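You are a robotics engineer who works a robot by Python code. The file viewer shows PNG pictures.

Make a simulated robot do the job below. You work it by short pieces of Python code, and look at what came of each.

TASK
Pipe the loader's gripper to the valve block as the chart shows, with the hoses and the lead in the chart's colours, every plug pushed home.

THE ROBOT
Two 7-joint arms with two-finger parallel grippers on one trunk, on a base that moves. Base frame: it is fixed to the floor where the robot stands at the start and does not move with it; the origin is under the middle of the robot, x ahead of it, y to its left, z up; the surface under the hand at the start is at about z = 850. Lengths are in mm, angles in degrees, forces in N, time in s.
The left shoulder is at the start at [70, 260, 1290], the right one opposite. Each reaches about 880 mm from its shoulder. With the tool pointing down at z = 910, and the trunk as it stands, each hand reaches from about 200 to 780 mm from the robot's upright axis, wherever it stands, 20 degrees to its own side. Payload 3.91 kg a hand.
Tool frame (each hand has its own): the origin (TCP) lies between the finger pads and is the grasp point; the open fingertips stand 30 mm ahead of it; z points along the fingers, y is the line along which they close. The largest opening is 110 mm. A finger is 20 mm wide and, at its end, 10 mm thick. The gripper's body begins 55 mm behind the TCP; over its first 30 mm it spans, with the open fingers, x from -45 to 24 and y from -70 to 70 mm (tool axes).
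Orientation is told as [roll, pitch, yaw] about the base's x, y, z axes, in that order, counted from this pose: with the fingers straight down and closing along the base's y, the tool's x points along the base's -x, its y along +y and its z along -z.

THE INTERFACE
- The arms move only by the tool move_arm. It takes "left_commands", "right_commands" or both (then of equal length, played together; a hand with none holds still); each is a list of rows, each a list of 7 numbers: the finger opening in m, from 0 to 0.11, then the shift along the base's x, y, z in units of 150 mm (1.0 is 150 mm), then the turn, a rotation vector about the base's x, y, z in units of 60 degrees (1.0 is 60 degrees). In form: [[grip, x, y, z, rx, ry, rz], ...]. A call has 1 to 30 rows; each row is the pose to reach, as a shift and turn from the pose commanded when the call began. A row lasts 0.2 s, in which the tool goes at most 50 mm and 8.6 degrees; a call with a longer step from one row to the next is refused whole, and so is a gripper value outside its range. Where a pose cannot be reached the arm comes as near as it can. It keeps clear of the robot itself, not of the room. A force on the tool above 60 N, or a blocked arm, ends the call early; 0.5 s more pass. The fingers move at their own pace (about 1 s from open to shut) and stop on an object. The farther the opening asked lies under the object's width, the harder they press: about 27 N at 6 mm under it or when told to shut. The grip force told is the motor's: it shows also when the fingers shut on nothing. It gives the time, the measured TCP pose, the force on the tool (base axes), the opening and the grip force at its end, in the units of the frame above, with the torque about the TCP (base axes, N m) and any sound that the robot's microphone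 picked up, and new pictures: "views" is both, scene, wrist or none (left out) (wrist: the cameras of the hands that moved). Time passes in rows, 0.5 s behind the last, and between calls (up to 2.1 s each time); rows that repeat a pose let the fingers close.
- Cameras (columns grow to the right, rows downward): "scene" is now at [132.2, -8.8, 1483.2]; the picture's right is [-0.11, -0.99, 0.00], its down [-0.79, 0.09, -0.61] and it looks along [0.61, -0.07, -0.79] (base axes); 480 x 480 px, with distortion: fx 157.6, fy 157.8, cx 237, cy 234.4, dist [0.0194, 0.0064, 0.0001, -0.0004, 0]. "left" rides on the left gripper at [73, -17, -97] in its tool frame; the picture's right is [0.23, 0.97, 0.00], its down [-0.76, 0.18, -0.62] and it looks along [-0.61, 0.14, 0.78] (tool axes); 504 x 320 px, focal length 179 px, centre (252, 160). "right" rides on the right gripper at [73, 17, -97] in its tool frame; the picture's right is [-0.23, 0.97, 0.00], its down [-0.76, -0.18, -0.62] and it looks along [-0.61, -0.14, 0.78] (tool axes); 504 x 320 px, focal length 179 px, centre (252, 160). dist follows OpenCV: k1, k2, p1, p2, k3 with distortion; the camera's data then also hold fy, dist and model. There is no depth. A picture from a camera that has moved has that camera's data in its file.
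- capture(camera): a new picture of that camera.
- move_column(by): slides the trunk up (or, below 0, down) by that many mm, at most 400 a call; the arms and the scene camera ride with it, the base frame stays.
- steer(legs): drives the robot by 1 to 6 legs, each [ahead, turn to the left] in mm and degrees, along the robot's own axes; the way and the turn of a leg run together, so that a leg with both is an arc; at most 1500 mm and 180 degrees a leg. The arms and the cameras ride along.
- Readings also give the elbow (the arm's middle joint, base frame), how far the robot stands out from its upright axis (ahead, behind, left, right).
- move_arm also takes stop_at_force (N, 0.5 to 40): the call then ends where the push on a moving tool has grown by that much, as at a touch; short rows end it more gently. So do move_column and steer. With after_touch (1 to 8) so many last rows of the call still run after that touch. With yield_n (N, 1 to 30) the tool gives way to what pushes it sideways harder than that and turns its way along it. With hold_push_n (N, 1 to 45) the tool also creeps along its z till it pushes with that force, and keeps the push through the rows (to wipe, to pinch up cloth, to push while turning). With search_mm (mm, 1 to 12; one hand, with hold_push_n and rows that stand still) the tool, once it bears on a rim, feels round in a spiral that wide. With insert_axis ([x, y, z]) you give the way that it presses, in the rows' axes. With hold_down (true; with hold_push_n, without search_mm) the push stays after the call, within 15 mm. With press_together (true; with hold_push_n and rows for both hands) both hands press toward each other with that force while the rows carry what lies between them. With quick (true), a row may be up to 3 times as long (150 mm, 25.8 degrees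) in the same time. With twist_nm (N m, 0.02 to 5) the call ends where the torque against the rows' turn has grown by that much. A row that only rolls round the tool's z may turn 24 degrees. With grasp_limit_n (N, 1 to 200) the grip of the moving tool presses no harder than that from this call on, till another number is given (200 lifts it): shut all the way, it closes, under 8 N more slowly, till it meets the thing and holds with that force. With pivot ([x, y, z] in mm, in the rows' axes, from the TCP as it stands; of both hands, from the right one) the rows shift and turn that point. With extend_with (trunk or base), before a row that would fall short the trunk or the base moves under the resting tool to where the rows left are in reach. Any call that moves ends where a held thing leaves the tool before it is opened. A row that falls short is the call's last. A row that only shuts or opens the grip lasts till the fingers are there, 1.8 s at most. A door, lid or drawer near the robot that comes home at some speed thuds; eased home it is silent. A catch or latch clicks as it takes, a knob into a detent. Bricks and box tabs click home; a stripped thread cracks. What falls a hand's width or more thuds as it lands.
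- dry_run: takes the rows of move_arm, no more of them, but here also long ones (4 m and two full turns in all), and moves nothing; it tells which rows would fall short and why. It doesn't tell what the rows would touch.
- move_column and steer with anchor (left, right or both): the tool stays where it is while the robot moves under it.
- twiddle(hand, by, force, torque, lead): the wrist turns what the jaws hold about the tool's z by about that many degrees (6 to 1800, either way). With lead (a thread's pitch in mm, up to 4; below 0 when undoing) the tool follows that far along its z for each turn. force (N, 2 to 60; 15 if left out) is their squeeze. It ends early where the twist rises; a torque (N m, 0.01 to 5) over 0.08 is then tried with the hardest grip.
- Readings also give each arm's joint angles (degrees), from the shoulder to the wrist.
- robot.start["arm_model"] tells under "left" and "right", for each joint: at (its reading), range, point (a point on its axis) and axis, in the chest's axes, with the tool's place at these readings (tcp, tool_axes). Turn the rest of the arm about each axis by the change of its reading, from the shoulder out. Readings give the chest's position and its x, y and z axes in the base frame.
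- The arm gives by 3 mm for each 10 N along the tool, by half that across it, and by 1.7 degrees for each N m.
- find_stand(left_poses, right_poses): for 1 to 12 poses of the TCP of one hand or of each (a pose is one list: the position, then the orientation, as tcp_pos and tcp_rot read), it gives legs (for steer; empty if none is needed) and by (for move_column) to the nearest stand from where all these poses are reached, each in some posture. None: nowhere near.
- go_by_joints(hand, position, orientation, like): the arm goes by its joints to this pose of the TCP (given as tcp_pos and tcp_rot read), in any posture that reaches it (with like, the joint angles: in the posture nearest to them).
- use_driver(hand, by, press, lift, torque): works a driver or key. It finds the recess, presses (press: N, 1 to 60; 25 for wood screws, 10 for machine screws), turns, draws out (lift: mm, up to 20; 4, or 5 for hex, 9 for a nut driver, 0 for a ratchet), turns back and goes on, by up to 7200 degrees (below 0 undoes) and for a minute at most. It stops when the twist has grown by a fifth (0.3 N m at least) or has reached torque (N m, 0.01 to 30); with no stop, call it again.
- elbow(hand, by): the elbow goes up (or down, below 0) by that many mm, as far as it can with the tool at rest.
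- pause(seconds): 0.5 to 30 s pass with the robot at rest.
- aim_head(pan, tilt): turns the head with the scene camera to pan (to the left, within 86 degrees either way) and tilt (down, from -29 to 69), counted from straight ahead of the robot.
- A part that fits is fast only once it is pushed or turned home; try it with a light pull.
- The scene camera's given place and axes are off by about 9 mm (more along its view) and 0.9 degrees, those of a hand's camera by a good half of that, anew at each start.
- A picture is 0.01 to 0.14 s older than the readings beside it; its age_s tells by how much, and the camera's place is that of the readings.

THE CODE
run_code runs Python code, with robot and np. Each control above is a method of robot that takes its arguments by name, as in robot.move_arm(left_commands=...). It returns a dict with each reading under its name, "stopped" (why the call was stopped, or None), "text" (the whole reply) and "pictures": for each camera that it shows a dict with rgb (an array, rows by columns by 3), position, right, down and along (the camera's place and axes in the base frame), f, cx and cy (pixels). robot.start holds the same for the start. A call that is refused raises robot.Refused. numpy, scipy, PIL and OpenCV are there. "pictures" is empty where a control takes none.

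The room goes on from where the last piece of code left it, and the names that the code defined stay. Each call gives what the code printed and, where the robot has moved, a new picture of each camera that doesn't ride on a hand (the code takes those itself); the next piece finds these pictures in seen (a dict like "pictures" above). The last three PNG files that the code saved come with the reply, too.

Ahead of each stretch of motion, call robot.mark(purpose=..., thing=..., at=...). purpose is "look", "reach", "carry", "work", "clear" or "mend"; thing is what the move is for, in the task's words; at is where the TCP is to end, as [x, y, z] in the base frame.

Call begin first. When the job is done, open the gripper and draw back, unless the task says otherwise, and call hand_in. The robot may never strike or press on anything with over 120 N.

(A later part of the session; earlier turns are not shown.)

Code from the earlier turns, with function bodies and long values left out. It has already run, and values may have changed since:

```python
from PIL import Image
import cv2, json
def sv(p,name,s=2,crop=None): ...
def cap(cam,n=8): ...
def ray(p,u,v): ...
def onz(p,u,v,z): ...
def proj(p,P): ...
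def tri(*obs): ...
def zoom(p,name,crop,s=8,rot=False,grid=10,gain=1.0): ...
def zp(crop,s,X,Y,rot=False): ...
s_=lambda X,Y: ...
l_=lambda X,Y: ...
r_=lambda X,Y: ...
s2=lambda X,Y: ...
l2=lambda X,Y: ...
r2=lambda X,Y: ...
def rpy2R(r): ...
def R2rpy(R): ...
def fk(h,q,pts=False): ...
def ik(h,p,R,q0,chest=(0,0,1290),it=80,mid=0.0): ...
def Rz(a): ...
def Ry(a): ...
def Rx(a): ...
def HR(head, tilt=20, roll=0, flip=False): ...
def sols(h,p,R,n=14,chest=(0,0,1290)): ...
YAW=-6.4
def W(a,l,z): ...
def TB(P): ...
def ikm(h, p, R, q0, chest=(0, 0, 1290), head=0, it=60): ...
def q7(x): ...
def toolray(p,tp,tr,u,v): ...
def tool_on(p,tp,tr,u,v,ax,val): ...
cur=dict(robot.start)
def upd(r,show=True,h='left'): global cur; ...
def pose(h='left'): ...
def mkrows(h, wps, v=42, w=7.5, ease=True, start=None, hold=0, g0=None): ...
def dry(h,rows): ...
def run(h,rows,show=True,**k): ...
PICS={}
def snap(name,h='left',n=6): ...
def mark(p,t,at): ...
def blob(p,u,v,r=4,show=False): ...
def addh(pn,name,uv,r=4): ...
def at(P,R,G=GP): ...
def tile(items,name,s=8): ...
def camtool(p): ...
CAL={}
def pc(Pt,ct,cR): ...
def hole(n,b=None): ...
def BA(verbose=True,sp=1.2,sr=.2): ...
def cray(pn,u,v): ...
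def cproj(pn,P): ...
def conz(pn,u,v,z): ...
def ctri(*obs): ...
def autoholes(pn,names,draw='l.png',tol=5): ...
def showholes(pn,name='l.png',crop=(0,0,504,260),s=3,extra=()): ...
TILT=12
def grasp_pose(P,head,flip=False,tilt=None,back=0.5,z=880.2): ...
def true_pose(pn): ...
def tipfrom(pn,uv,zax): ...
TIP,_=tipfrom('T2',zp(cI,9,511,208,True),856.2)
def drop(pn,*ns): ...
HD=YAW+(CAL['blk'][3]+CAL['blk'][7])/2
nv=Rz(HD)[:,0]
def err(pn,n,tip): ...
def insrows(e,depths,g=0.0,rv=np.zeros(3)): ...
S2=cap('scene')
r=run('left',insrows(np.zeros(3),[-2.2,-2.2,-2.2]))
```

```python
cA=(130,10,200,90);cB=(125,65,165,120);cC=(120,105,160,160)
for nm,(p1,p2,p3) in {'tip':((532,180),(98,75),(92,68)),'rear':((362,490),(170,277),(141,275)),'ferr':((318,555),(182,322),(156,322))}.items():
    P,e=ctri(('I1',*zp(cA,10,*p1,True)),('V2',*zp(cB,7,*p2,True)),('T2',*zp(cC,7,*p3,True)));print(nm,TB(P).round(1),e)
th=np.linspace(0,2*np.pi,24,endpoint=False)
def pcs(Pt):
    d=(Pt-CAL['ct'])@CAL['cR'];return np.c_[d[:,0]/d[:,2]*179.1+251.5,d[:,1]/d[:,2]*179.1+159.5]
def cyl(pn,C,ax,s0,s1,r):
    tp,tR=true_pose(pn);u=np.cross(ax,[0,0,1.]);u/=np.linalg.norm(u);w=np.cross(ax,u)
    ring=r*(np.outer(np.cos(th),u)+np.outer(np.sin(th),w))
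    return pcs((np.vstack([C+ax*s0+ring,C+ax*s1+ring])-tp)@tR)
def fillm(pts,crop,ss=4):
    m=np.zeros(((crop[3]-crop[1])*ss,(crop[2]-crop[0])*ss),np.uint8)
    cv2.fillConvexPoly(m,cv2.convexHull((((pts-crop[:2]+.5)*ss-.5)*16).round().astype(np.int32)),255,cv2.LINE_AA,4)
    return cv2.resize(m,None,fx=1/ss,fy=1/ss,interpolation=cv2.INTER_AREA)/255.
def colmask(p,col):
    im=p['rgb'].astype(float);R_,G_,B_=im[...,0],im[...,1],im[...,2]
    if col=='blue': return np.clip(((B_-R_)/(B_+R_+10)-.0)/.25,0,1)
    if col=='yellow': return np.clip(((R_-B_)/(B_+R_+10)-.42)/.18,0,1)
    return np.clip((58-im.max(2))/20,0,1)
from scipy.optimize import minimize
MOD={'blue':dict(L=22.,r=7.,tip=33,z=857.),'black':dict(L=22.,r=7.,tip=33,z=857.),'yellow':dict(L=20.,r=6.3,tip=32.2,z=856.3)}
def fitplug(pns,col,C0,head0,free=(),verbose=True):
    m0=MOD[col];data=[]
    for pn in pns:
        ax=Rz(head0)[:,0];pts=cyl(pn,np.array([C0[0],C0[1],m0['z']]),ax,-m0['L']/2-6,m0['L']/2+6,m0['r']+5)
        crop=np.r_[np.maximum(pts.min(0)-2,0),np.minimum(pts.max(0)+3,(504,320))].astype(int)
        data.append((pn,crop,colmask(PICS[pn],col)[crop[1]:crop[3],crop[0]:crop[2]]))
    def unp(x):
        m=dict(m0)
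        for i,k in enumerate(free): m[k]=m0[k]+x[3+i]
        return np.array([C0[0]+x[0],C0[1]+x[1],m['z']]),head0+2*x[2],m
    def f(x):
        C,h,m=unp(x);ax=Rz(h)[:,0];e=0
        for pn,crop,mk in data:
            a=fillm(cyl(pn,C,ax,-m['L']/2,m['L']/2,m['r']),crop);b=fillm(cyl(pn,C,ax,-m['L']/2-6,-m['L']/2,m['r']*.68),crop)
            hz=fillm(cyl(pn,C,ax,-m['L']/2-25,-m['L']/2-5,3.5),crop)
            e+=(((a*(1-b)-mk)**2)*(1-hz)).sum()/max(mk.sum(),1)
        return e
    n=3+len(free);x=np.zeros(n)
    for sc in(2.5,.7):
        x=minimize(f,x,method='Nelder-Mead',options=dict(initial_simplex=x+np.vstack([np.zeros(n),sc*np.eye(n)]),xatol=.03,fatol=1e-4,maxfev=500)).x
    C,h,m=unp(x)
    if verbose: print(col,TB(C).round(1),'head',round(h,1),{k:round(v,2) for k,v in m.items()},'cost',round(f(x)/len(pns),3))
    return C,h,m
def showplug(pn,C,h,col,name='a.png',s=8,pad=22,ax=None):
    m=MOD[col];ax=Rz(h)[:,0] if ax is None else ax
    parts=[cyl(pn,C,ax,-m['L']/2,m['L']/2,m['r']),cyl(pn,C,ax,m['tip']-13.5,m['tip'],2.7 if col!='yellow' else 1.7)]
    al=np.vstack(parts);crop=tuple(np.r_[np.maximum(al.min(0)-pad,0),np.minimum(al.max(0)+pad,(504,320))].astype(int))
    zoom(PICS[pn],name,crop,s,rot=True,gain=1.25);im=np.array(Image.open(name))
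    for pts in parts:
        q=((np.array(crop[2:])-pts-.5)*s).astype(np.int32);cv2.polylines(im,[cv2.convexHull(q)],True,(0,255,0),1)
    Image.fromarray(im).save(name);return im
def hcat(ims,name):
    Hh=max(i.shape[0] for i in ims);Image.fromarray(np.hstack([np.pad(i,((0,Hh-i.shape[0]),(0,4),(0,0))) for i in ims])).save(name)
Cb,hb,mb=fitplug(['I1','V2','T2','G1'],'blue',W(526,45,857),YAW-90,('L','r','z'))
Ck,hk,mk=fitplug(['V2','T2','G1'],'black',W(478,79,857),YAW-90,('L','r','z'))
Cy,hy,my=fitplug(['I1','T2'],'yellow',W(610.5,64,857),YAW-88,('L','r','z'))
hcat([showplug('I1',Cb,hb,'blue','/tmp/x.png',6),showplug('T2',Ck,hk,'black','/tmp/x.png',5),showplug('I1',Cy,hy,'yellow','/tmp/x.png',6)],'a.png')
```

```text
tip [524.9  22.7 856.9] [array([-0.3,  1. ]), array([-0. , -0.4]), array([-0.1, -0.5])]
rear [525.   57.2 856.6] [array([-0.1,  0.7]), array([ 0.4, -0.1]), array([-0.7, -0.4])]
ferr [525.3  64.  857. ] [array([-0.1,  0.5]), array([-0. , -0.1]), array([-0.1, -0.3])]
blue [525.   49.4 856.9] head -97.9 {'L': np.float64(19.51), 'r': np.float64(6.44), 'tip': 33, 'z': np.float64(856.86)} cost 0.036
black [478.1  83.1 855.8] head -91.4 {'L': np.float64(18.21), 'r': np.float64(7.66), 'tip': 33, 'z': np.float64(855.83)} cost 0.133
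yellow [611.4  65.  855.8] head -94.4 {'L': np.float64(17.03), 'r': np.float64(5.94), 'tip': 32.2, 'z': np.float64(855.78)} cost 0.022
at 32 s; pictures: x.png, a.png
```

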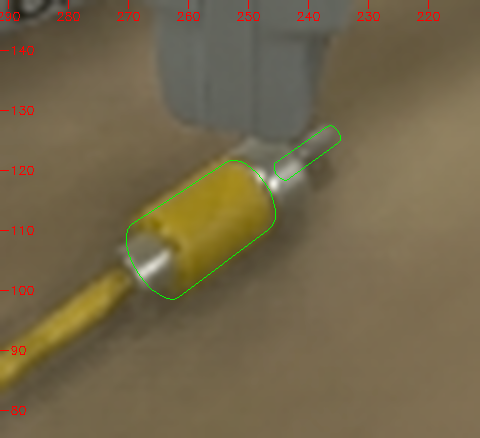

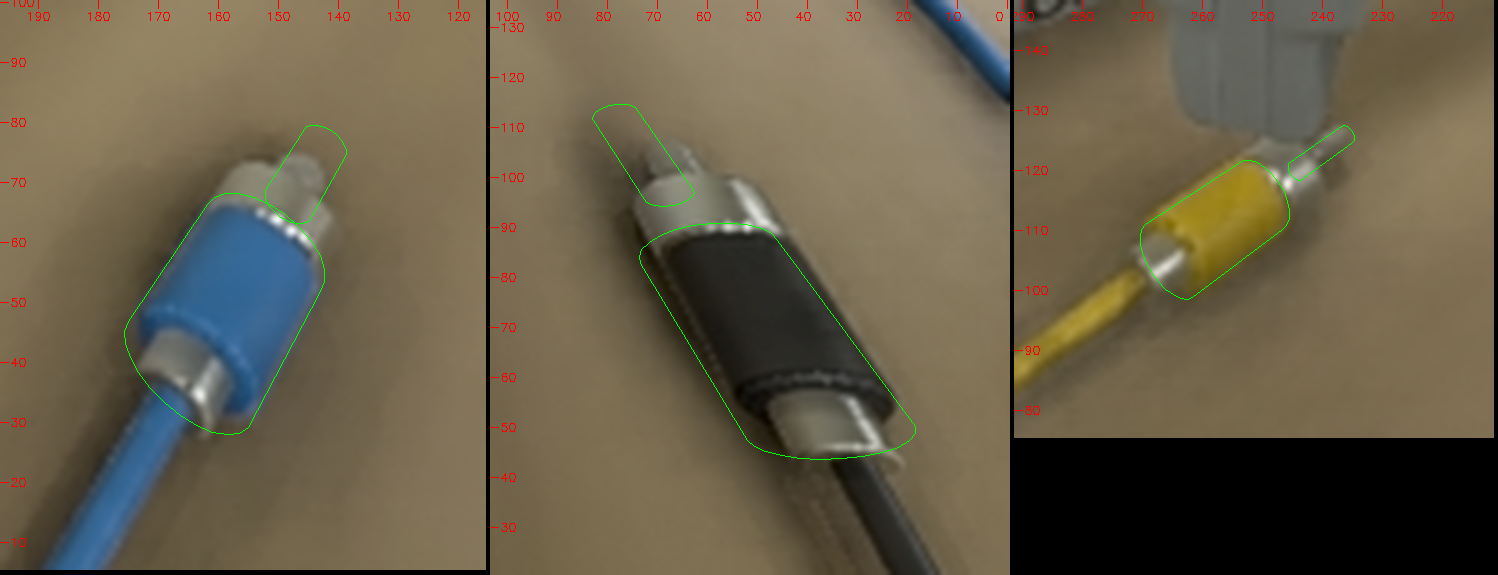

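```python
MOD={'blue':dict(L=19.5,r=6.45,tip=26.8,z=856.8),'black':dict(L=19.5,r=6.45,tip=26.8,z=856.8),'yellow':dict(L=17.,r=5.95,tip=33.0,z=856.0)}
_cm=colmask
def colmask(p,col):
    if col!='black': return _cm(p,col)
    im=p['rgb'].astype(float);R_,B_=im[...,0],im[...,2]
    return np.clip((75-im.max(2))/20,0,1)*np.clip((.22-(R_-B_)/(R_+B_+10))/.12,0,1)
Ck,hk,mk=fitplug(['V2','T2','G1'],'black',W(478,83,857),YAW-90)
def release(thing,fwd=2.2,g=.03,h='left'):
    mark('clear',thing,pose(h)[0]+[0,0,25])
    d=nv*fwd/150
    return run(h,[[0.0,*d.tolist(),0,0,0],[g,*d.tolist(),0,0,0]],show=False)
def refined(pn):  # present pose from the picture pn if the hand has not moved much since, orientation from readings
    return true_pose(pn)
release('yellow lead')
snap('R1');autoholes('R1',['g5','I','4']);BA(False)
p0,R0_=true_pose('R1');print(TB(p0))
pg,Rg=grasp_pose(Cb,hb,back=1.5,z=880.8)
mark('reach','blue hose',pg)
rows=mkrows('left',[(p0-nv*8+[0,0,20],R0_,.032),(W(570,58,932),HR(hb+30,TILT),.034),(pg+[0,0,25],Rg,.034),(pg+[0,0,8],Rg,.034),(pg,Rg,.034)],v=22,w=7.5,start=(p0,R0_),hold=2)
dry('left',rows)
r=run('left',rows)
snap('T3');autoholes('T3',['g1','g2']);BA(False)
C,h,m=fitplug(['T3'],'blue',Cb,hb)
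tp,tR=true_pose('T3');print(TB(tp),'plug in tool',(tR.T@(C-tp)).round(2))
showplug('T3',C,h,'blue');showholes('T3')
```

```text
black [476.7  82.9 856.8] head -99.3 {'L': 19.5, 'r': 6.45, 'tip': 26.8, 'z': 856.8} cost 0.224
R1 g5 pred [160.3 129.8] seen [159.9  129.89] area 28.2 r 7
R1 I pred [426.4 199.8] seen [424.99 199.31] area 8.1 r 5
R1 4 pred [461.4 209. ] seen [459.87 208.46] area 18.2 r 6
[650.16353453  59.7114803  907.06572176]
19 rows: every row is in reach
t 36.3 stopped None | tcp [527.4, -4.2, 881.8] TB [524.6  54.6 881.8] rot [0.0, -11.9, -98.0] F [0.8, 0.7, 3.4] open 34.1 0.1 q [86.2, 6.0, -118.5, 102.5, -50.3, -9.3, 87.0] elb [ 532.  316. 1255.] chest [106.0, -2.3, 1293.8]
{'left_mean force': [-0.02, 0.21, 1.85], 'right_mean force': [-0.41, -0.21, -0.04], "left joints allow a turn about the tool's z of": [270.0, -90.0]}
g1 out
g2 out
blue [523.   47.7 856.8] head -96.7 {'L': 19.5, 'r': 6.45, 'tip': 26.8, 'z': 856.8} cost 0.03
[524.58137008  54.61488959 881.8       ] plug in tool [-1.66 -1.39 25.9 ]
at 36 s; pictures: scene, a.png, l.png
```

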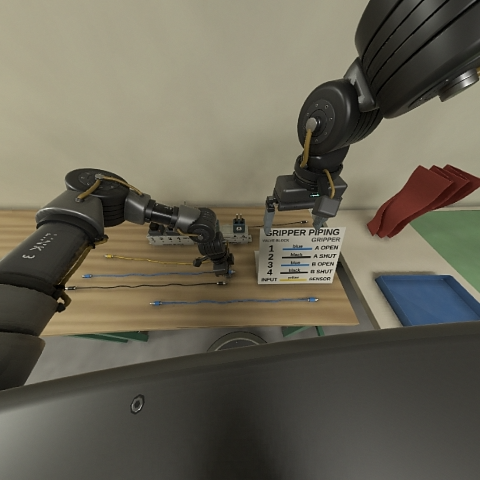

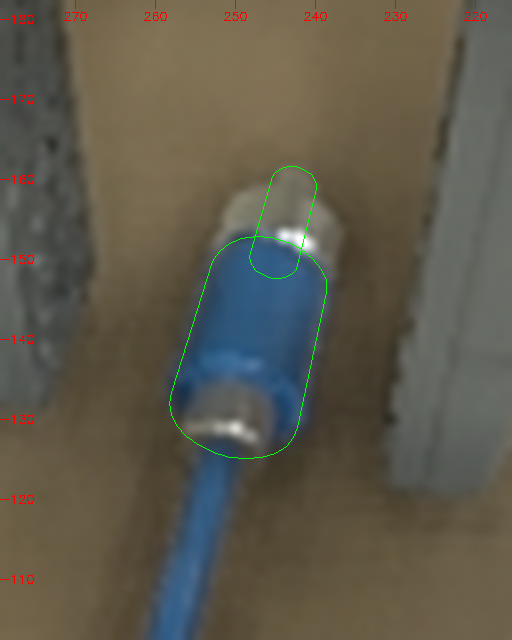

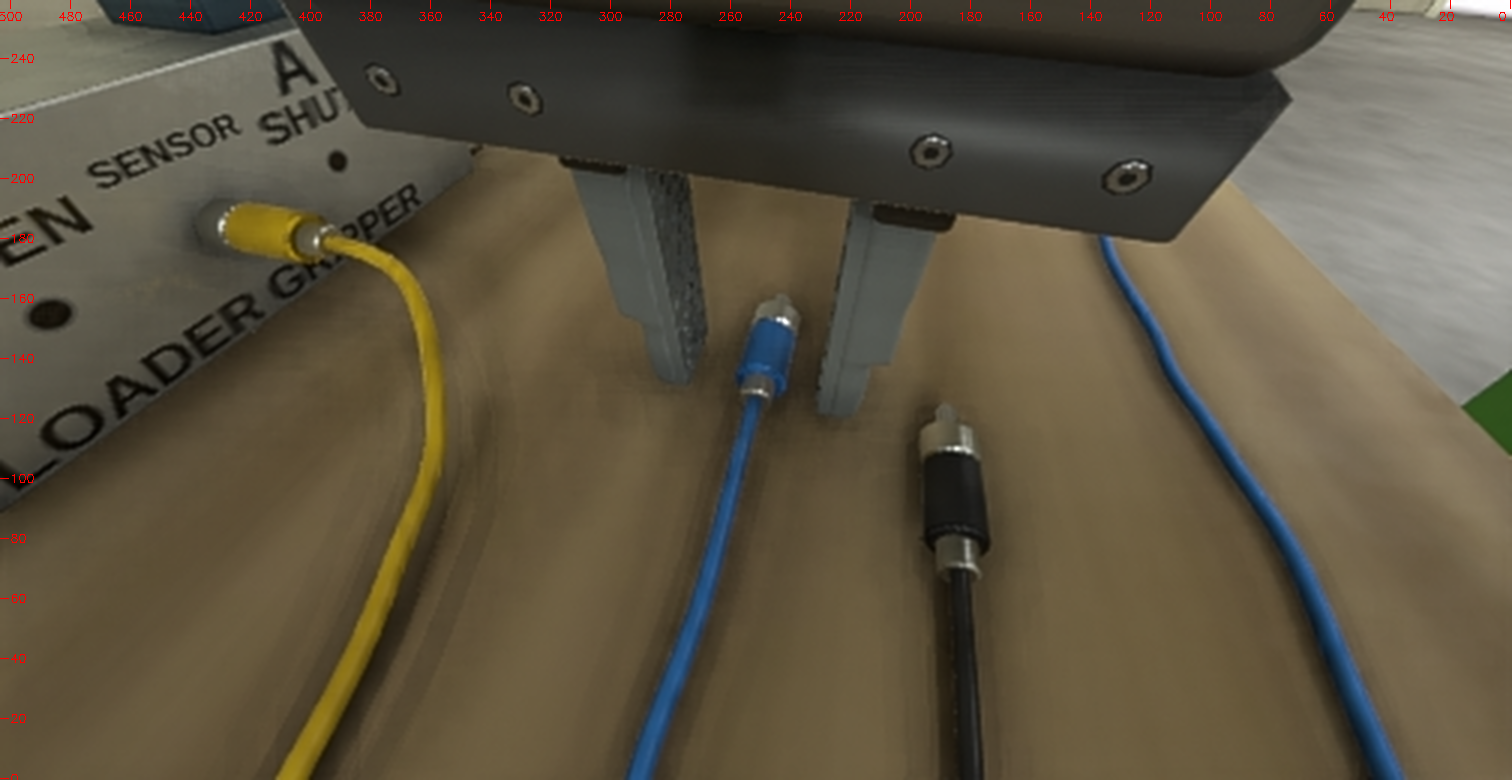

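```python
autoholes('T3',['g4']);BA(False)
def inhand(pn,col,C0,h0):
    C,h,m=fitplug([pn],col,C0,h0,verbose=False);tp,tR=true_pose(pn)
    c=tR.T@(C-tp);f=tR[:,1];ax=np.cross(f,[0,0,1.]);ax/=np.linalg.norm(ax);ax*=np.sign(ax@Rz(h)[:,0])
    c[1]=0;a=tR.T@ax;print('sleeve in tool',c.round(2),'off y',(tR.T@(C-tp))[1].round(1),'head',round(h,1));return c,a,c+a*MOD[col]['tip']
CS,AX,TIP=inhand('T3','blue',Cb,hb);print(TIP)
Ck,hk,mk=fitplug(['T3'],'black',Ck,YAW-90)
r=run('left',[[0.0,0,0,.3/150,0,0,0]]*2)
snap('G4')
Ri=HR(HD,TILT,12);pre=at(hole('g2')-15*nv,Ri,TIP)
mark('carry','blue hose',at(hole('g2')+10*nv,Ri,TIP))
p0,R0_=true_pose('T3')
rows=mkrows('left',[(p0+[0,0,22],R0_,0),(at(W(575,78,898),HR(HD-45,TILT,6)),HR(HD-45,TILT,6),0),(pre,Ri,0)],v=20,w=5.5,start=(p0,R0_))
d=dry('left',rows)
if cur['left_opening']>10 and 'every row' in d['text']:
    r=run('left',rows)
    snap('J1');autoholes('J1',['g4','g5','I','4','3']);BA(False);print('err',err('J1','g2',TIP).round(2))
    showholes('J1',extra=[cproj('J1',hole('g2')),pc(TIP,CAL['ct'],CAL['cR'])])
    tile([(PICS['G4'],(215,100,285,185)),(PICS['J1'],(215,100,285,185))],'a.png',9)
```

```text
T3 g4 pred [393.9 205.2] seen [390.91 205.63] area 27.7 r 6
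sleeve in tool [-1.82  0.   26.09] off y -1.3 head -96.7
[-2.80404136e+01  1.75477719e-16  3.16140667e+01]
black [476.   82.3 856.8] head -95.0 {'L': 19.5, 'r': 6.45, 'tip': 26.8, 'z': 856.8} cost 0.148
t 37.3 stopped None | tcp [527.4, -4.3, 881.9] TB [524.6  54.5 881.9] rot [-0.1, -11.9, -98.0] F [-0.3, 0.1, 0.5] open 12.2 27.3 q [86.2, 6.0, -118.4, 102.5, -50.4, -9.3, 87.0] elb [ 532.  316. 1255.] chest [106.3, -2.4, 1293.7]
{"left joints allow a turn about the tool's z of": [270.0, -90.0]}
20 rows: every row is in reach
t 41.8 stopped None | tcp [633.3, 31.4, 905.3] TB [625.9 101.8 905.3] rot [-12.4, -11.8, -4.8] F [0.3, -0.4, -0.1] open 12.2 27.0 q [83.1, 15.0, -106.9, 95.3, -56.6, -16.4, 162.5] elb [ 515.  375. 1240.] chest [104.8, -1.5, 1289.7]
{"left joints allow a turn about the tool's z of": [350.0, -10.0]}
J1 g4 pred [167.6 143.7] seen [167.58 144.34] area 19.9 r 6
J1 g5 pred [130.9 130.9] seen [130.93 131.58] area 20.4 r 6
J1 I pred [374.4 216. ] seen [379.44 218.71] area 9.9 r 5
J1 4 pred [410.6 228.6] seen [410.4  228.64] area 19.9 r 6
J1 3 pred [446.9 241.3] seen [446.62 241.24] area 21.7 r 6
err [15.    1.03  1.29]
at 42 s; pictures: scene, l.png, t.png, a.png
```

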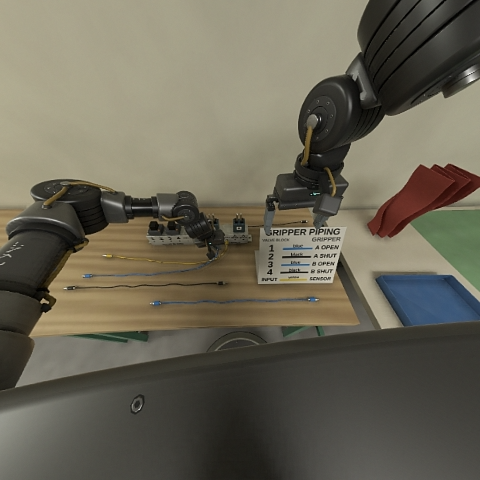

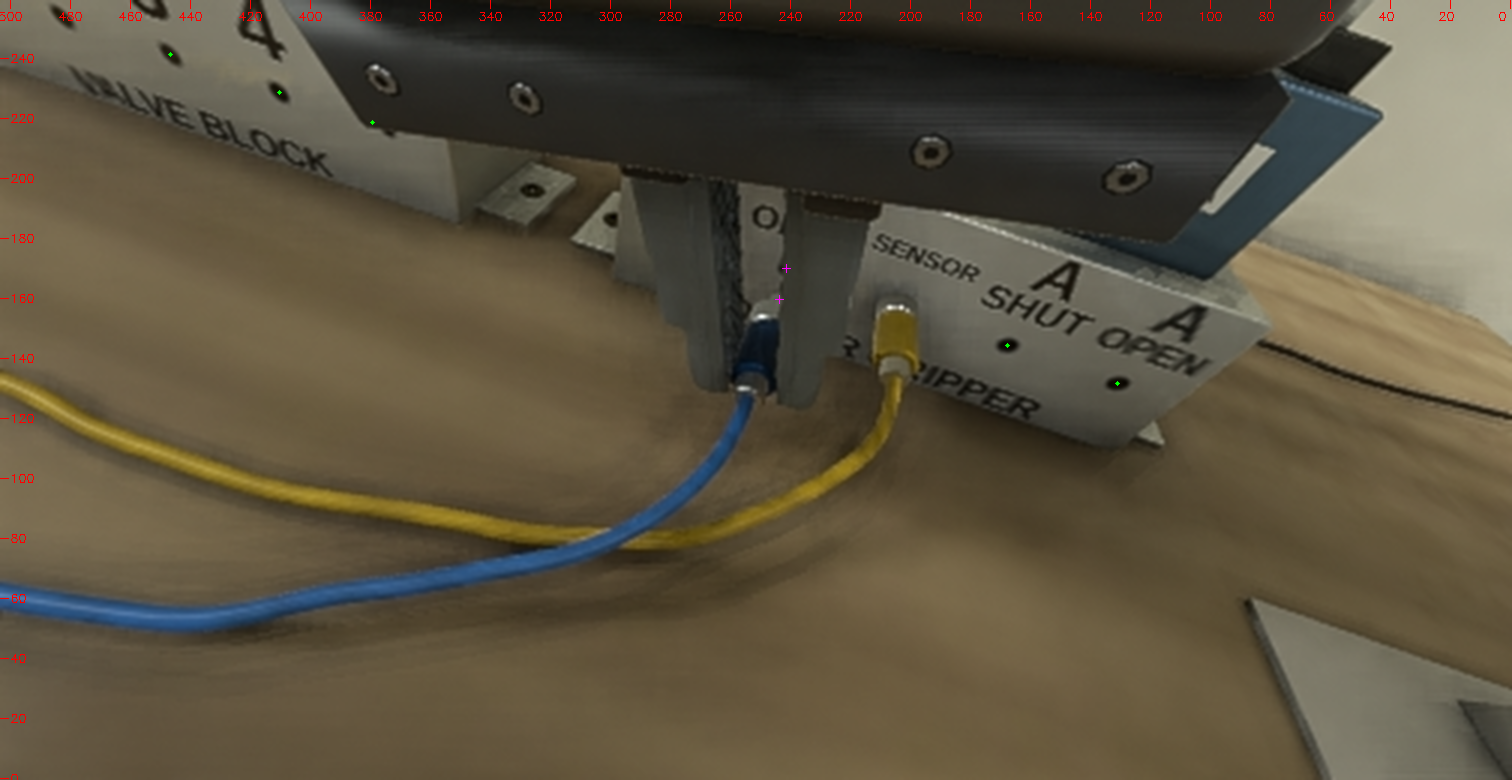

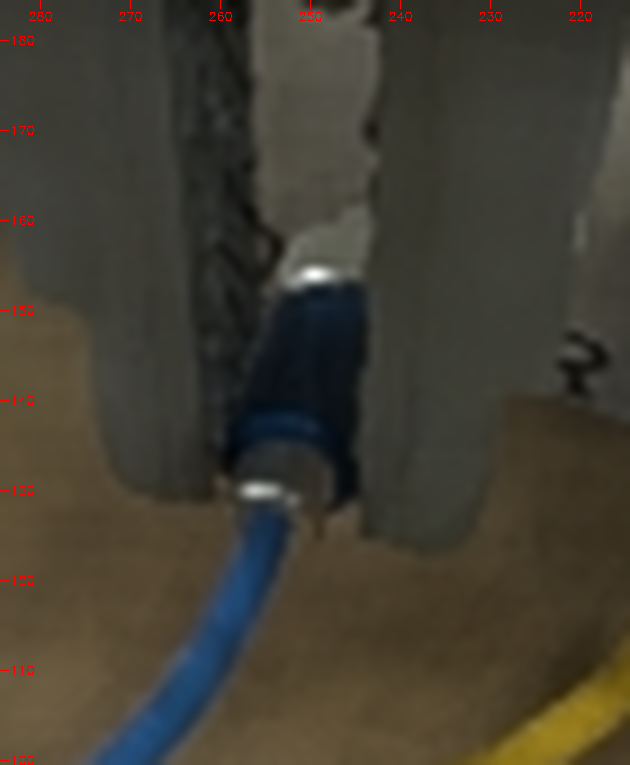

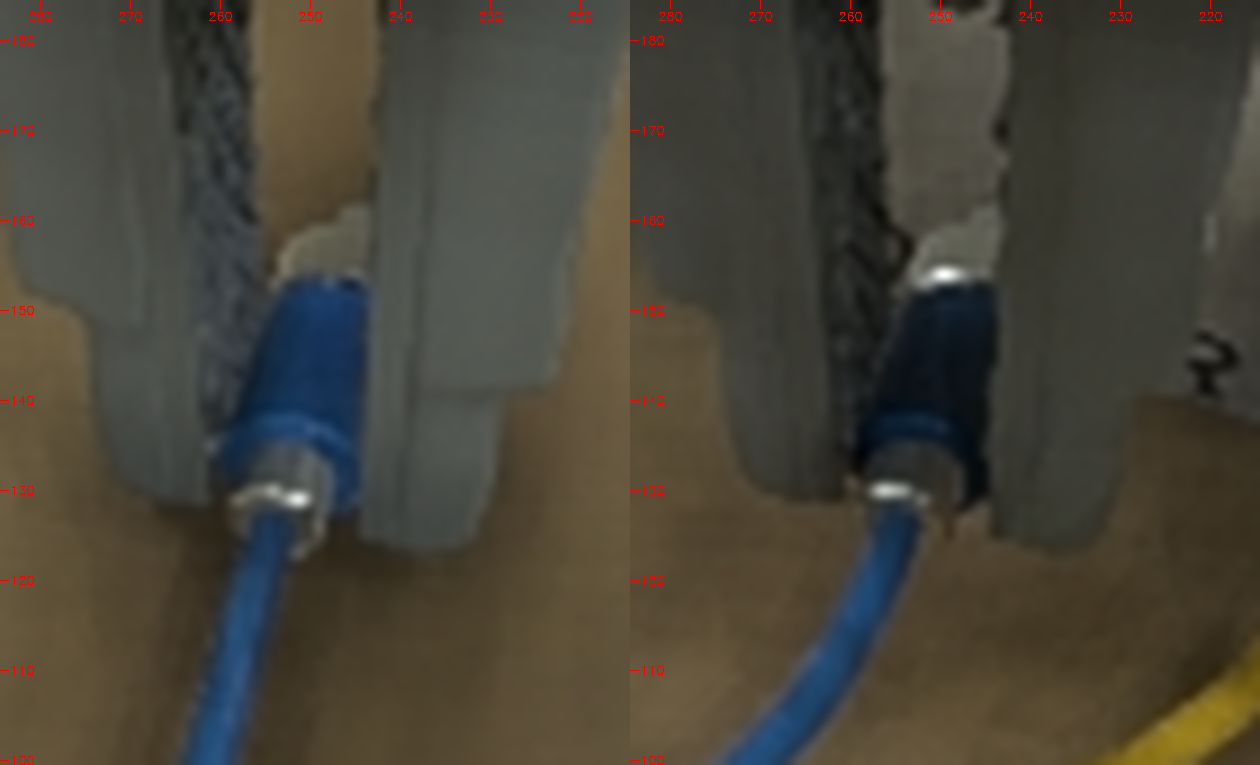

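```python
drop('J1','I');BA(False)
def axerr(pn,ax):
    a=true_pose(pn)[1]@ax;return np.degrees(np.cross(a,nv))
e=err('J1','g2',TIP);print(e.round(2),axerr('J1',AX).round(2))
mark('work','blue hose',at(hole('g2')+10*nv,Ri,TIP))
r=run('left',insrows(e,[-11,-6,-3,-1,1,3,5,7,9,11,12.5,14,15,16]),stop_at_force=20)
snap('J2');autoholes('J2',['g4','g5','4','3']);BA(False);print('err',err('J2','g2',TIP).round(2))
tile([(PICS['J1'],(215,100,285,185)),(PICS['J2'],(215,100,285,185))],'a.png',9)
```

```text
[15.62  0.24  0.85] [0.02 0.16 0.22]
t 44.8 stopped None | tcp [656.9, 28.4, 906.3] TB [649.6 101.4 906.3] rot [-12.3, -11.1, -5.2] F [-14.3, 2.8, 1.2] open 12.2 27.4 q [83.2, 13.6, -106.3, 88.4, -56.4, -12.1, 157.8] elb [ 518.  363. 1238.] chest [102.2, -1.0, 1290.1]
{"left joints allow a turn about the tool's z of": [350.0, -20.0], 'heard': 'snap'}
J2 g4 pred [164.7 126.2] seen [164.88 126.61] area 23.2 r 6
J2 g5 pred [124.3 112.3] seen [124.58 112.77] area 23.5 r 6
J2 4 pred [434.6 219. ] seen [433.93 218.53] area 23.7 r 6
J2 3 pred [475.1 232.8] seen [474.33 232.43] area 24.7 r 6
err [-7.79  0.38 -0.16]
at 45 s; pictures: scene, t.png, a.png
```

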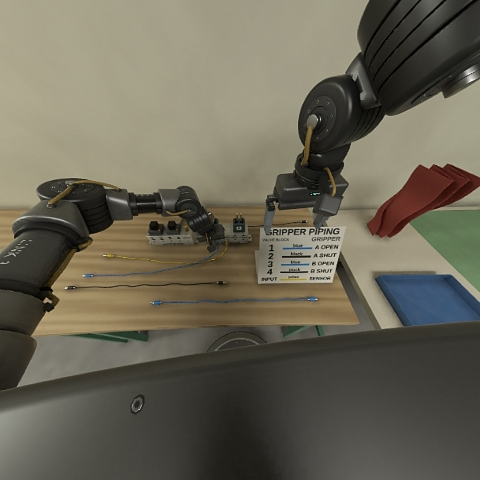

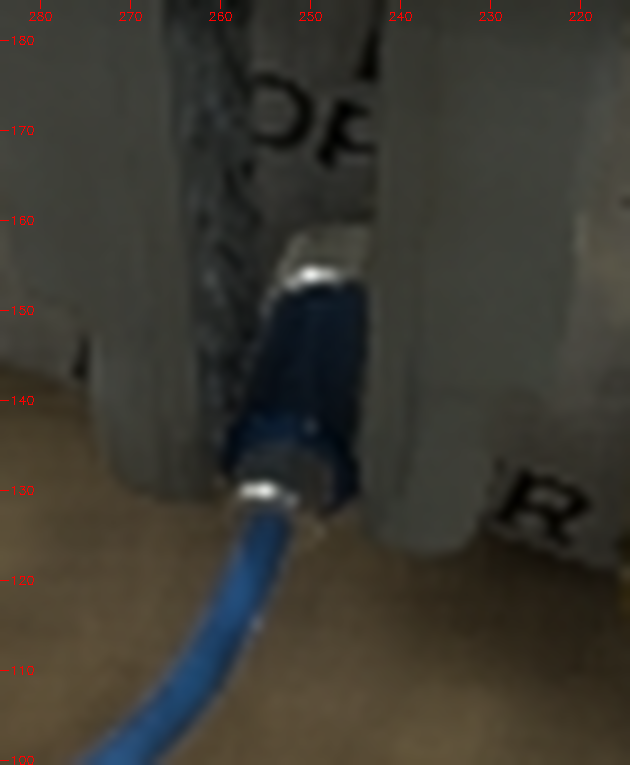

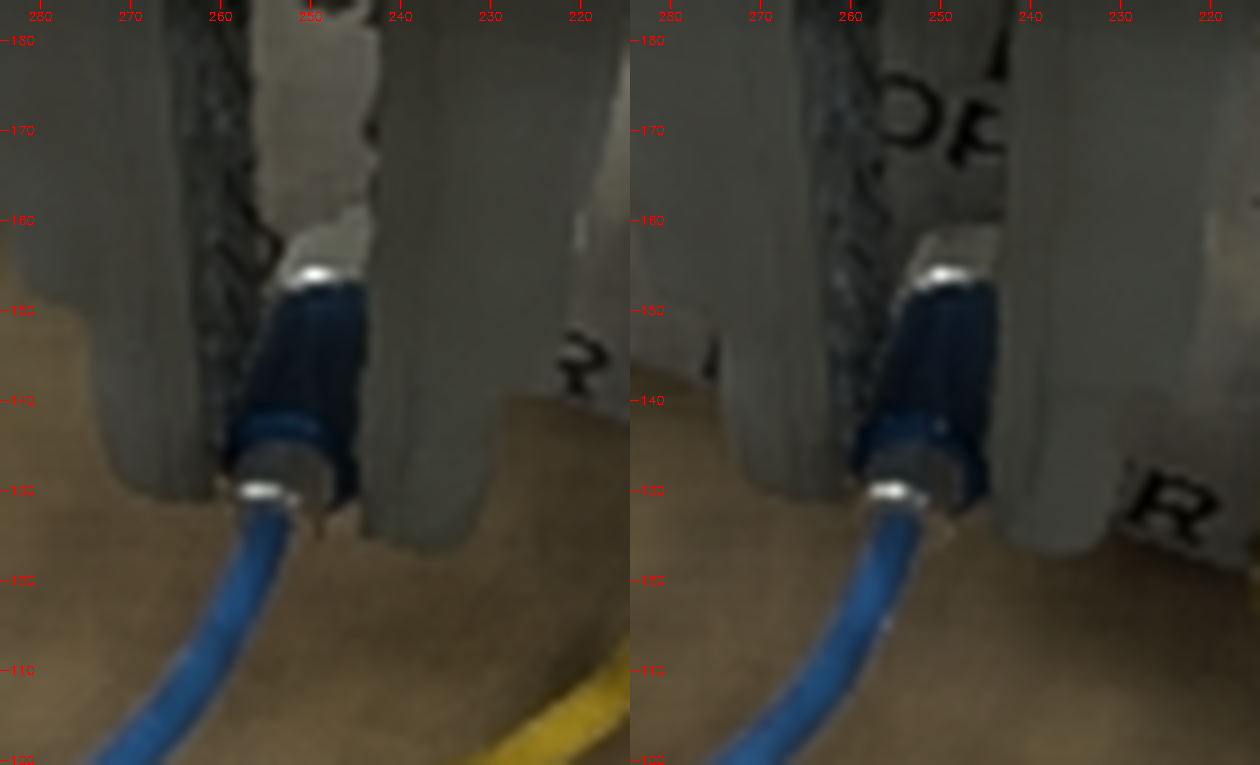

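```python
def pull(h='left',F=None):
    F=-(np.array(cur[h+'_wrist_force'])@nv) if F is None else F
    b=-(F*.52+2.2)
    r=run(h,insrows(np.zeros(3),[b*.4,b*.8,b,b,b]),show=False);f=np.array(r[h+'_mean force'])@nv
    print('pull',round(b,1),'force',round(f,1),r.get('heard'),r['stopped'],r[h+'_opening']);return f
f=pull()
if f>2.5:
    release('blue hose',fwd=f*.35)
    snap('R2');autoholes('R2',['g4','g5','4','3']);BA(False)
    p0,R0_=true_pose('R2');print(TB(p0),err('R2','g2',TIP))
    hk=-96.5
    pg,Rg=grasp_pose(W(477,83,857),hk,back=1.0,z=880.8)
    mark('reach','black hose',pg)
    rows=mkrows('left',[(p0-nv*8+R0_@[0,0,-22],R0_,.032),(W(540,92,935),HR(hk+35,TILT,3),.034),(pg+[0,0,25],Rg,.034),(pg+[0,0,8],Rg,.034),(pg,Rg,.034)],v=24,w=7.5,start=(p0,R0_),hold=2)
    dry('left',rows)
    r=run('left',rows)
    snap('T4')
    CS,AX,TIP=inhand('T4','black',Ck,hk)
    C,h,m=fitplug(['T4'],'black',Ck,hk);showplug('T4',C,h,'black');showholes('T4')
    S2=cap('scene');zoom(S2,'s.png',(60,200,340,320),5,grid=20)
```

```text
pull -9.8 force 4.2 None None 12.2
R2 g4 pred [163.2 127. ] seen [164.52 127.68] area 24.1 r 6
R2 g5 pred [122.8 112.8] seen [124.09 113.49] area 24.1 r 6
R2 4 pred [430.  220.6] seen [431.27 220.87] area 23.4 r 6
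R2 3 pred [469.7 234.4] seen [470.91 234.86] area 24.2 r 6
[647.44263867 101.54643096 905.36657814] [-6.42259788  0.23418979  0.612068  ]
19 rows: every row is in reach
t 50.7 stopped None | tcp [484.2, 36.8, 881.5] TB [477.1  90.5 881.5] rot [0.1, -12.2, -96.6] F [-0.7, 0.5, 0.0] open 33.7 0.1 q [84.9, 11.8, -118.0, 115.1, -52.6, -17.4, 92.4] elb [ 521.  353. 1241.] chest [104.4, -1.3, 1288.7]
{'left_mean force': [-0.04, 0.14, -0.18], 'right_mean force': [-0.1, -0.09, 0.02], "left joints allow a turn about the tool's z of": [270.0, -80.0]}
sleeve in tool [-2.47  0.   25.8 ] off y -2.4 head -92.6
black [474.7  82.7 856.8] head -92.6 {'L': 19.5, 'r': 6.45, 'tip': 26.8, 'z': 856.8} cost 0.254
at 51 s; pictures: scene, a.png, l.png, s.png
```

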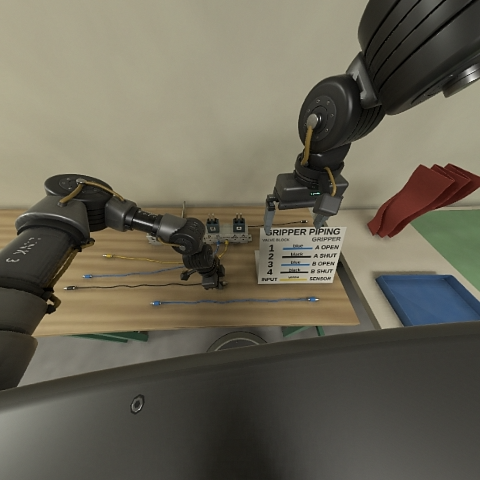

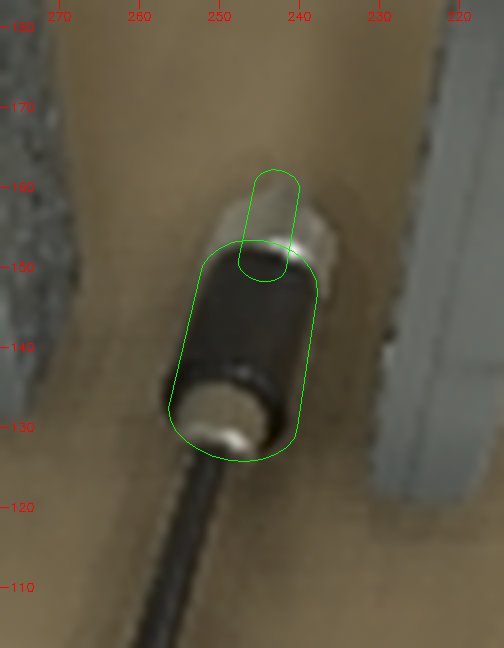

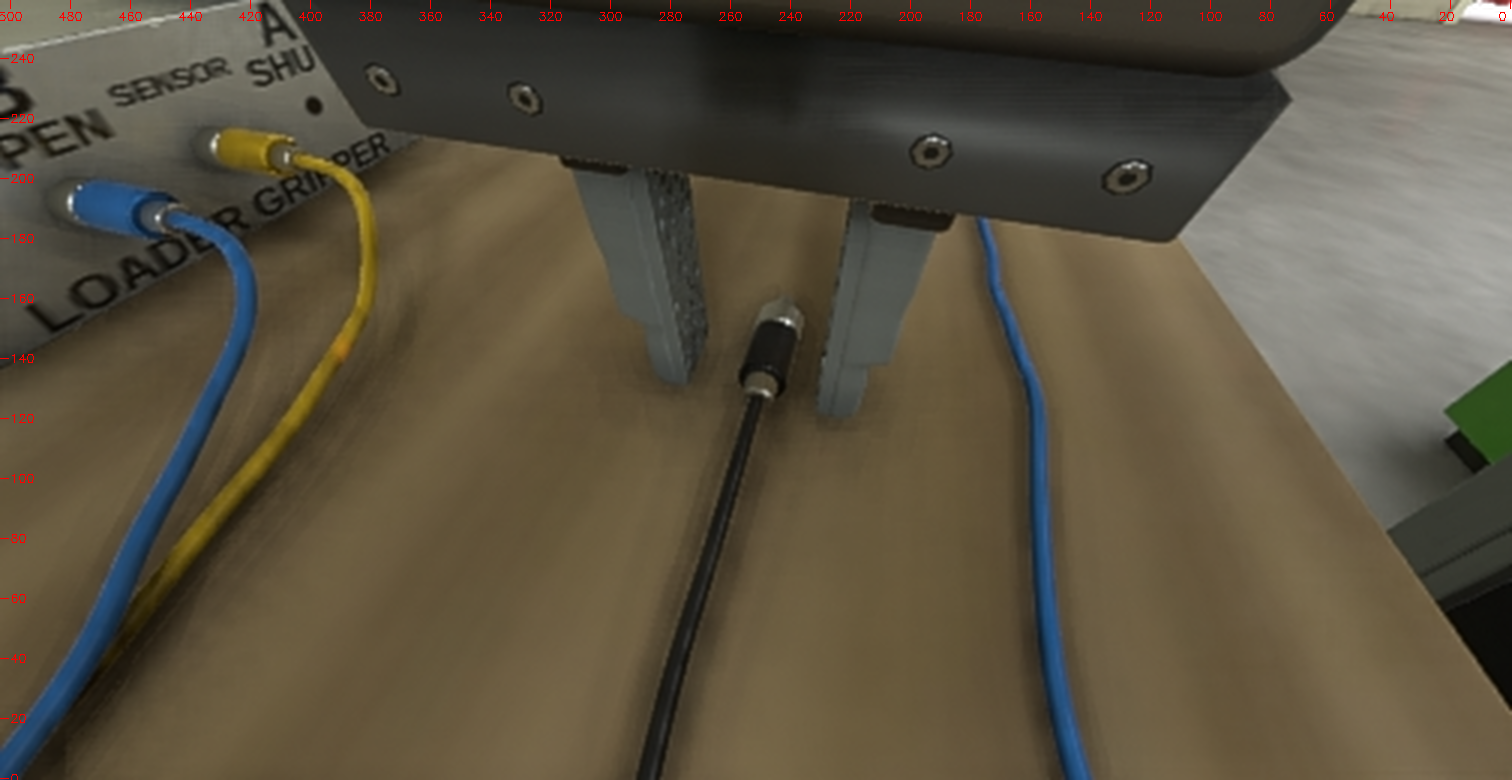

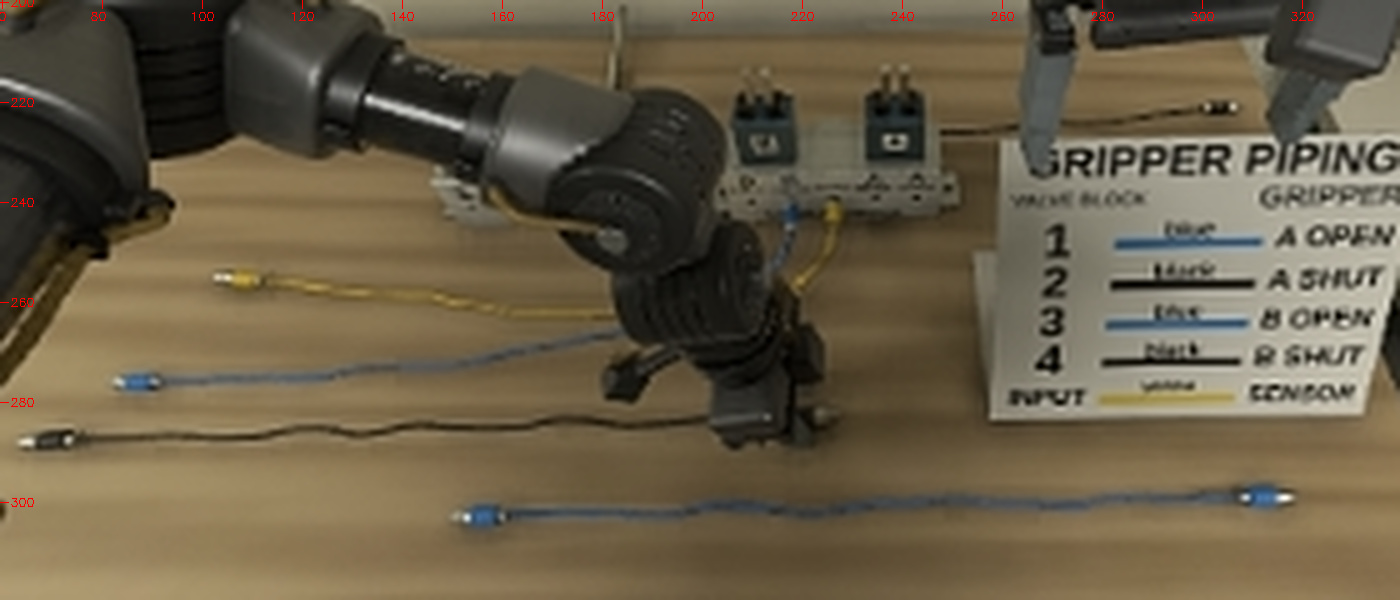

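```python
autoholes('T4',['g4']);BA(False)
CS,AX,TIP=inhand('T4','black',Ck,hk);TIP=TIP+[0.3,0,-.4]
r=run('left',[[0.034,0,0,-.6/150,0,0,0],[0.0,0,0,-.6/150,0,0,0],[0.0,0,0,-.6/150,0,0,0]])
snap('G5')
Ri=HR(HD,TILT,12);pre=at(hole('g4')-15*nv,Ri,TIP)
mark('carry','black hose',at(hole('g4')+8*nv,Ri,TIP))
p0,R0_=true_pose('T4')
rows=mkrows('left',[(p0+[0,0,20],R0_,0),(at(W(555,42,895),HR(HD-40,TILT,7)),HR(HD-40,TILT,7),0),(pre,Ri,0)],v=22,w=5.5,start=(p0-[0,0,.5],R0_))
d=dry('left',rows)
if cur['left_opening']>10 and 'every row' in d['text']:
    r=run('left',rows)
    snap('K1');autoholes('K1',['g5','g1','I','4','3']);BA(False);print('err',err('K1','g4',TIP).round(2))
    showholes('K1',extra=[cproj('K1',hole('g4')),pc(TIP,CAL['ct'],CAL['cR'])])
    tile([(PICS['G4'],(225,110,275,180)),(PICS['G5'],(225,110,275,180)),(PICS['K1'],(225,110,275,180))],'a.png',10)
```

```text
T4 g4 pred [400.  224.6] seen [398.81 224.17] area 20.8 r 5
sleeve in tool [-2.81  0.   26.32] off y -2.3 head -92.3
t 51.8 stopped None | tcp [484.0, 36.8, 881.0] TB [476.9  90.5 881. ] rot [0.1, -12.2, -96.6] F [-1.0, 0.4, 1.7] open 12.2 27.5 q [84.9, 11.8, -118.0, 115.0, -52.6, -17.4, 92.4] elb [ 521.  353. 1241.] chest [104.2, -1.3, 1288.6]
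{'left_mean force': [-0.9, 0.86, 1.92], 'right_mean force': [-0.39, -0.24, -0.23], "left joints allow a turn about the tool's z of": [270.0, -80.0]}
20 rows: every row is in reach
t 56.2 stopped None | tcp [622.6, -47.3, 905.4] TB [624.   22.4 905.4] rot [-12.4, -11.8, -4.7] F [-0.1, 0.1, 0.8] open 12.2 26.8 q [81.2, 3.7, -104.2, 87.2, -60.0, -17.1, 166.1] elb [ 529.  299. 1227.] chest [106.0, -1.5, 1291.8]
{"left joints allow a turn about the tool's z of": [360.0, -10.0]}
K1 g5 pred [205.6 157.5] seen [206.37 157.59] area 20.8 r 6
K1 g1 pred [350.7 208.3] seen [351.63 210.58] area 31.3 r 6
K1 I pred [446.6 241.9] seen [448.27 241.93] area 9.6 r 5
K1 4 pred [482.5 254.4] seen [484.23 254.43] area 19.9 r 6
3 out
err [14.99  2.49  0.67]
at 56 s; pictures: scene, l.png, t.png, a.png
```

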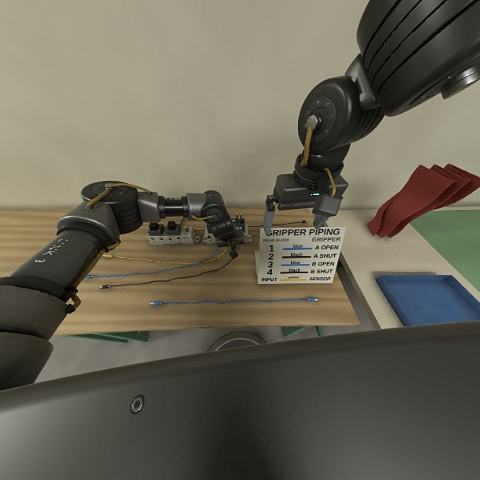

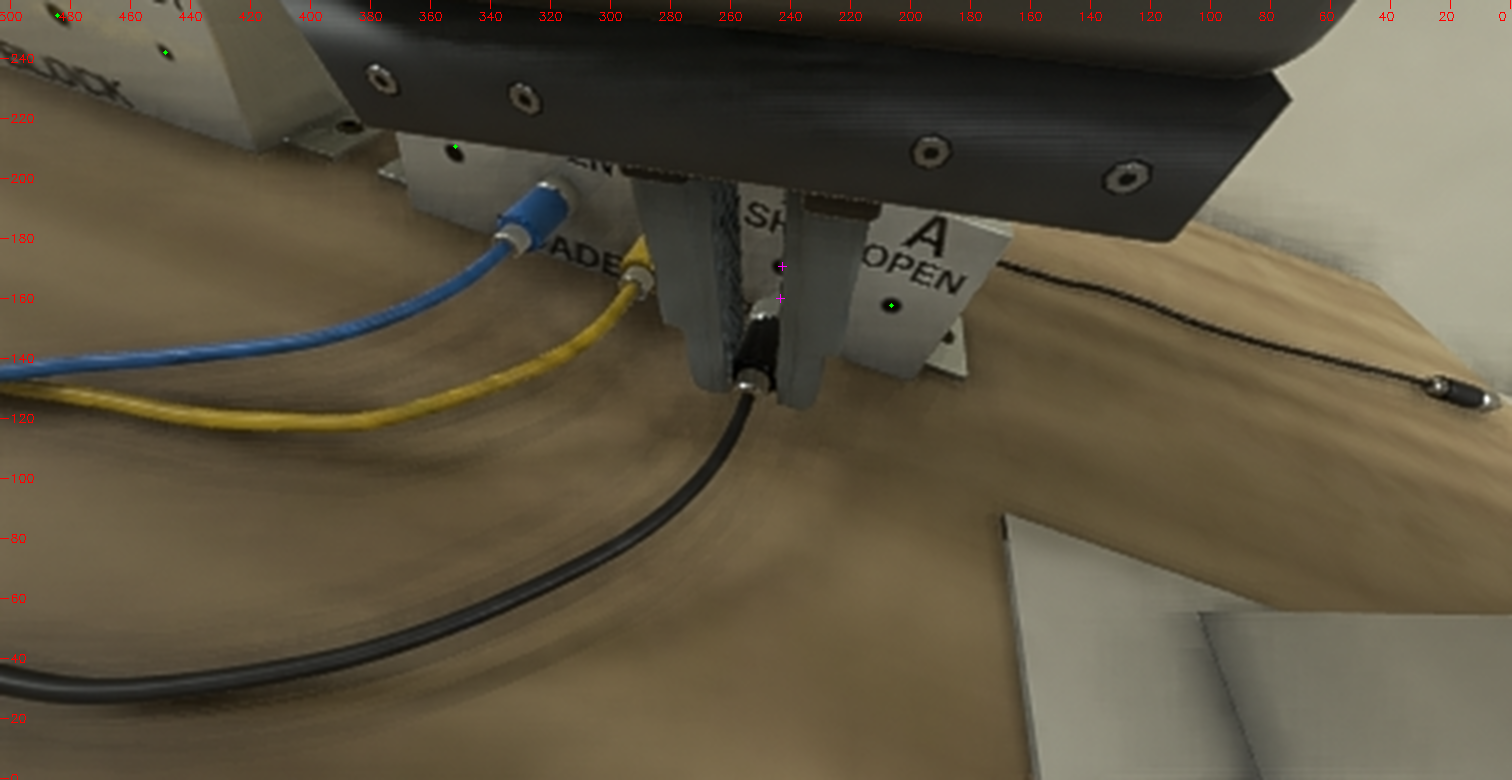

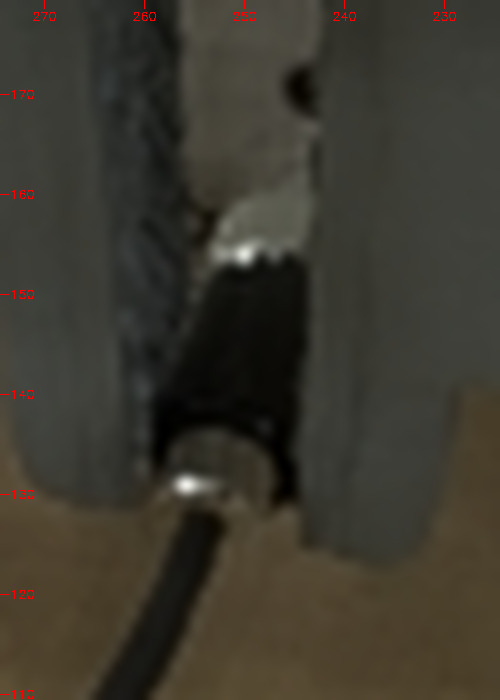

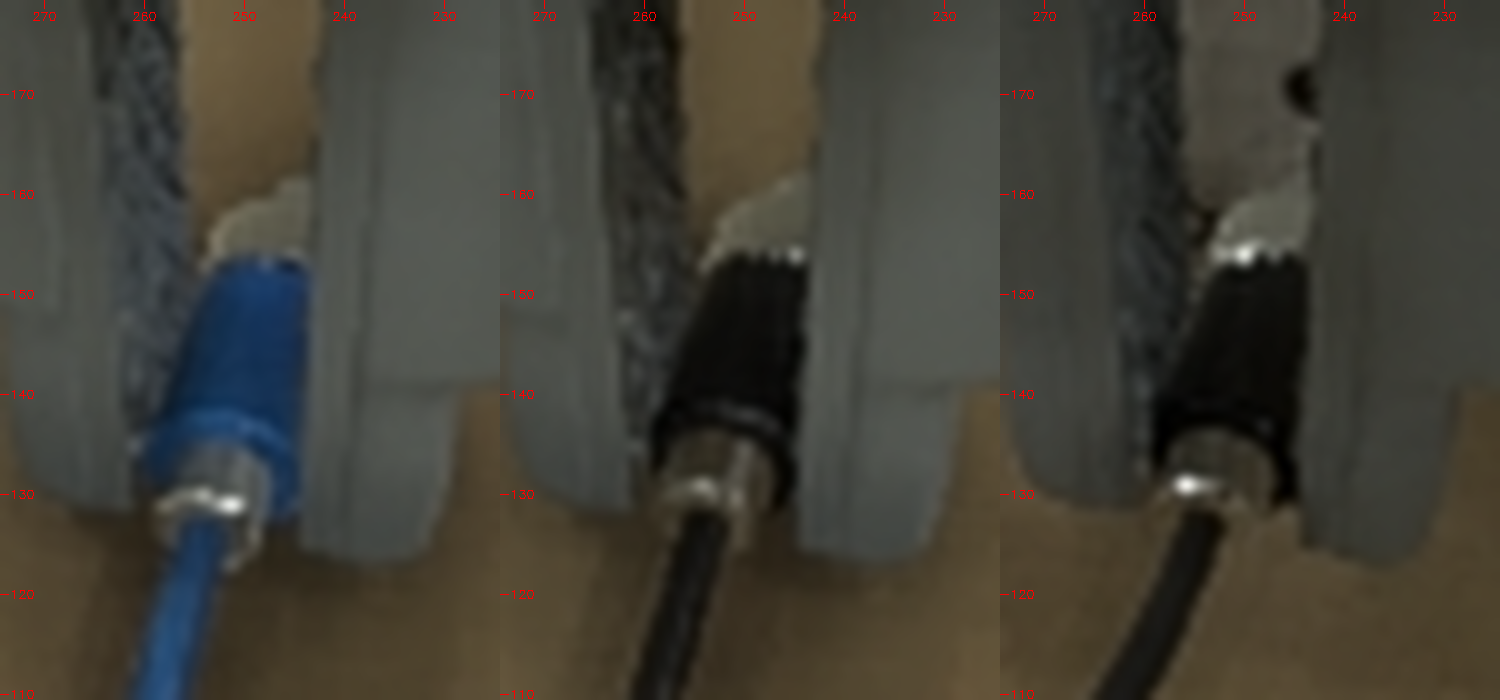

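```python
drop('K1','g1');addh('K1','g1',(351.8,208.4),4);BA(False)
e=err('K1','g4',TIP);print(TIP,e.round(2),axerr('K1',AX).round(2))
mark('work','black hose',at(hole('g4')+8*nv,Ri,TIP))
DH=[-11,-6,-3,-1,1,3,5,7,9,11,12.5,14,15,15.6]
r=run('left',insrows(e,DH),stop_at_force=20)
snap('K2');autoholes('K2',['g5','I']);BA(False);print('err',err('K2','g4',TIP).round(2))
tile([(PICS['K1'],(215,100,285,185)),(PICS['K2'],(215,100,285,185))],'a.png',7)
if r.get('heard')=='snap': f=pull()
S2=cap('scene');zoom(S2,'s.png',(60,200,340,320),5,grid=20)
```

```text
K1 g1 [351.8 208.4] [351.97 208.37] 19.2
[-2.87014415e+01 -2.78130040e-16  3.15864491e+01] [14.8   2.51  0.55] [-0.02 -0.13  0.18]
t 59.2 stopped None | tcp [646.6, -48.7, 906.3] TB [648.   23.7 906.3] rot [-12.4, -10.7, -5.0] F [-17.1, 2.3, 2.5] open 12.2 26.9 q [81.4, 2.6, -104.7, 79.9, -58.5, -12.3, 160.9] elb [ 529.  288. 1230.] chest [101.9, -1.3, 1295.4]
{"left joints allow a turn about the tool's z of": [360.0, -30.0], 'heard': 'snap'}
K2 g5 pred [205.1 140.7] seen [205.17 140.92] area 23.5 r 6
K2 I pred [473.3 233.9] seen [473.02 233.67] area 11.1 r 5
err [-7.98  0.4   0.1 ]
pull -11.2 force 6.6 None None 12.2
at 61 s; pictures: scene, t.png, a.png, s.png
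```

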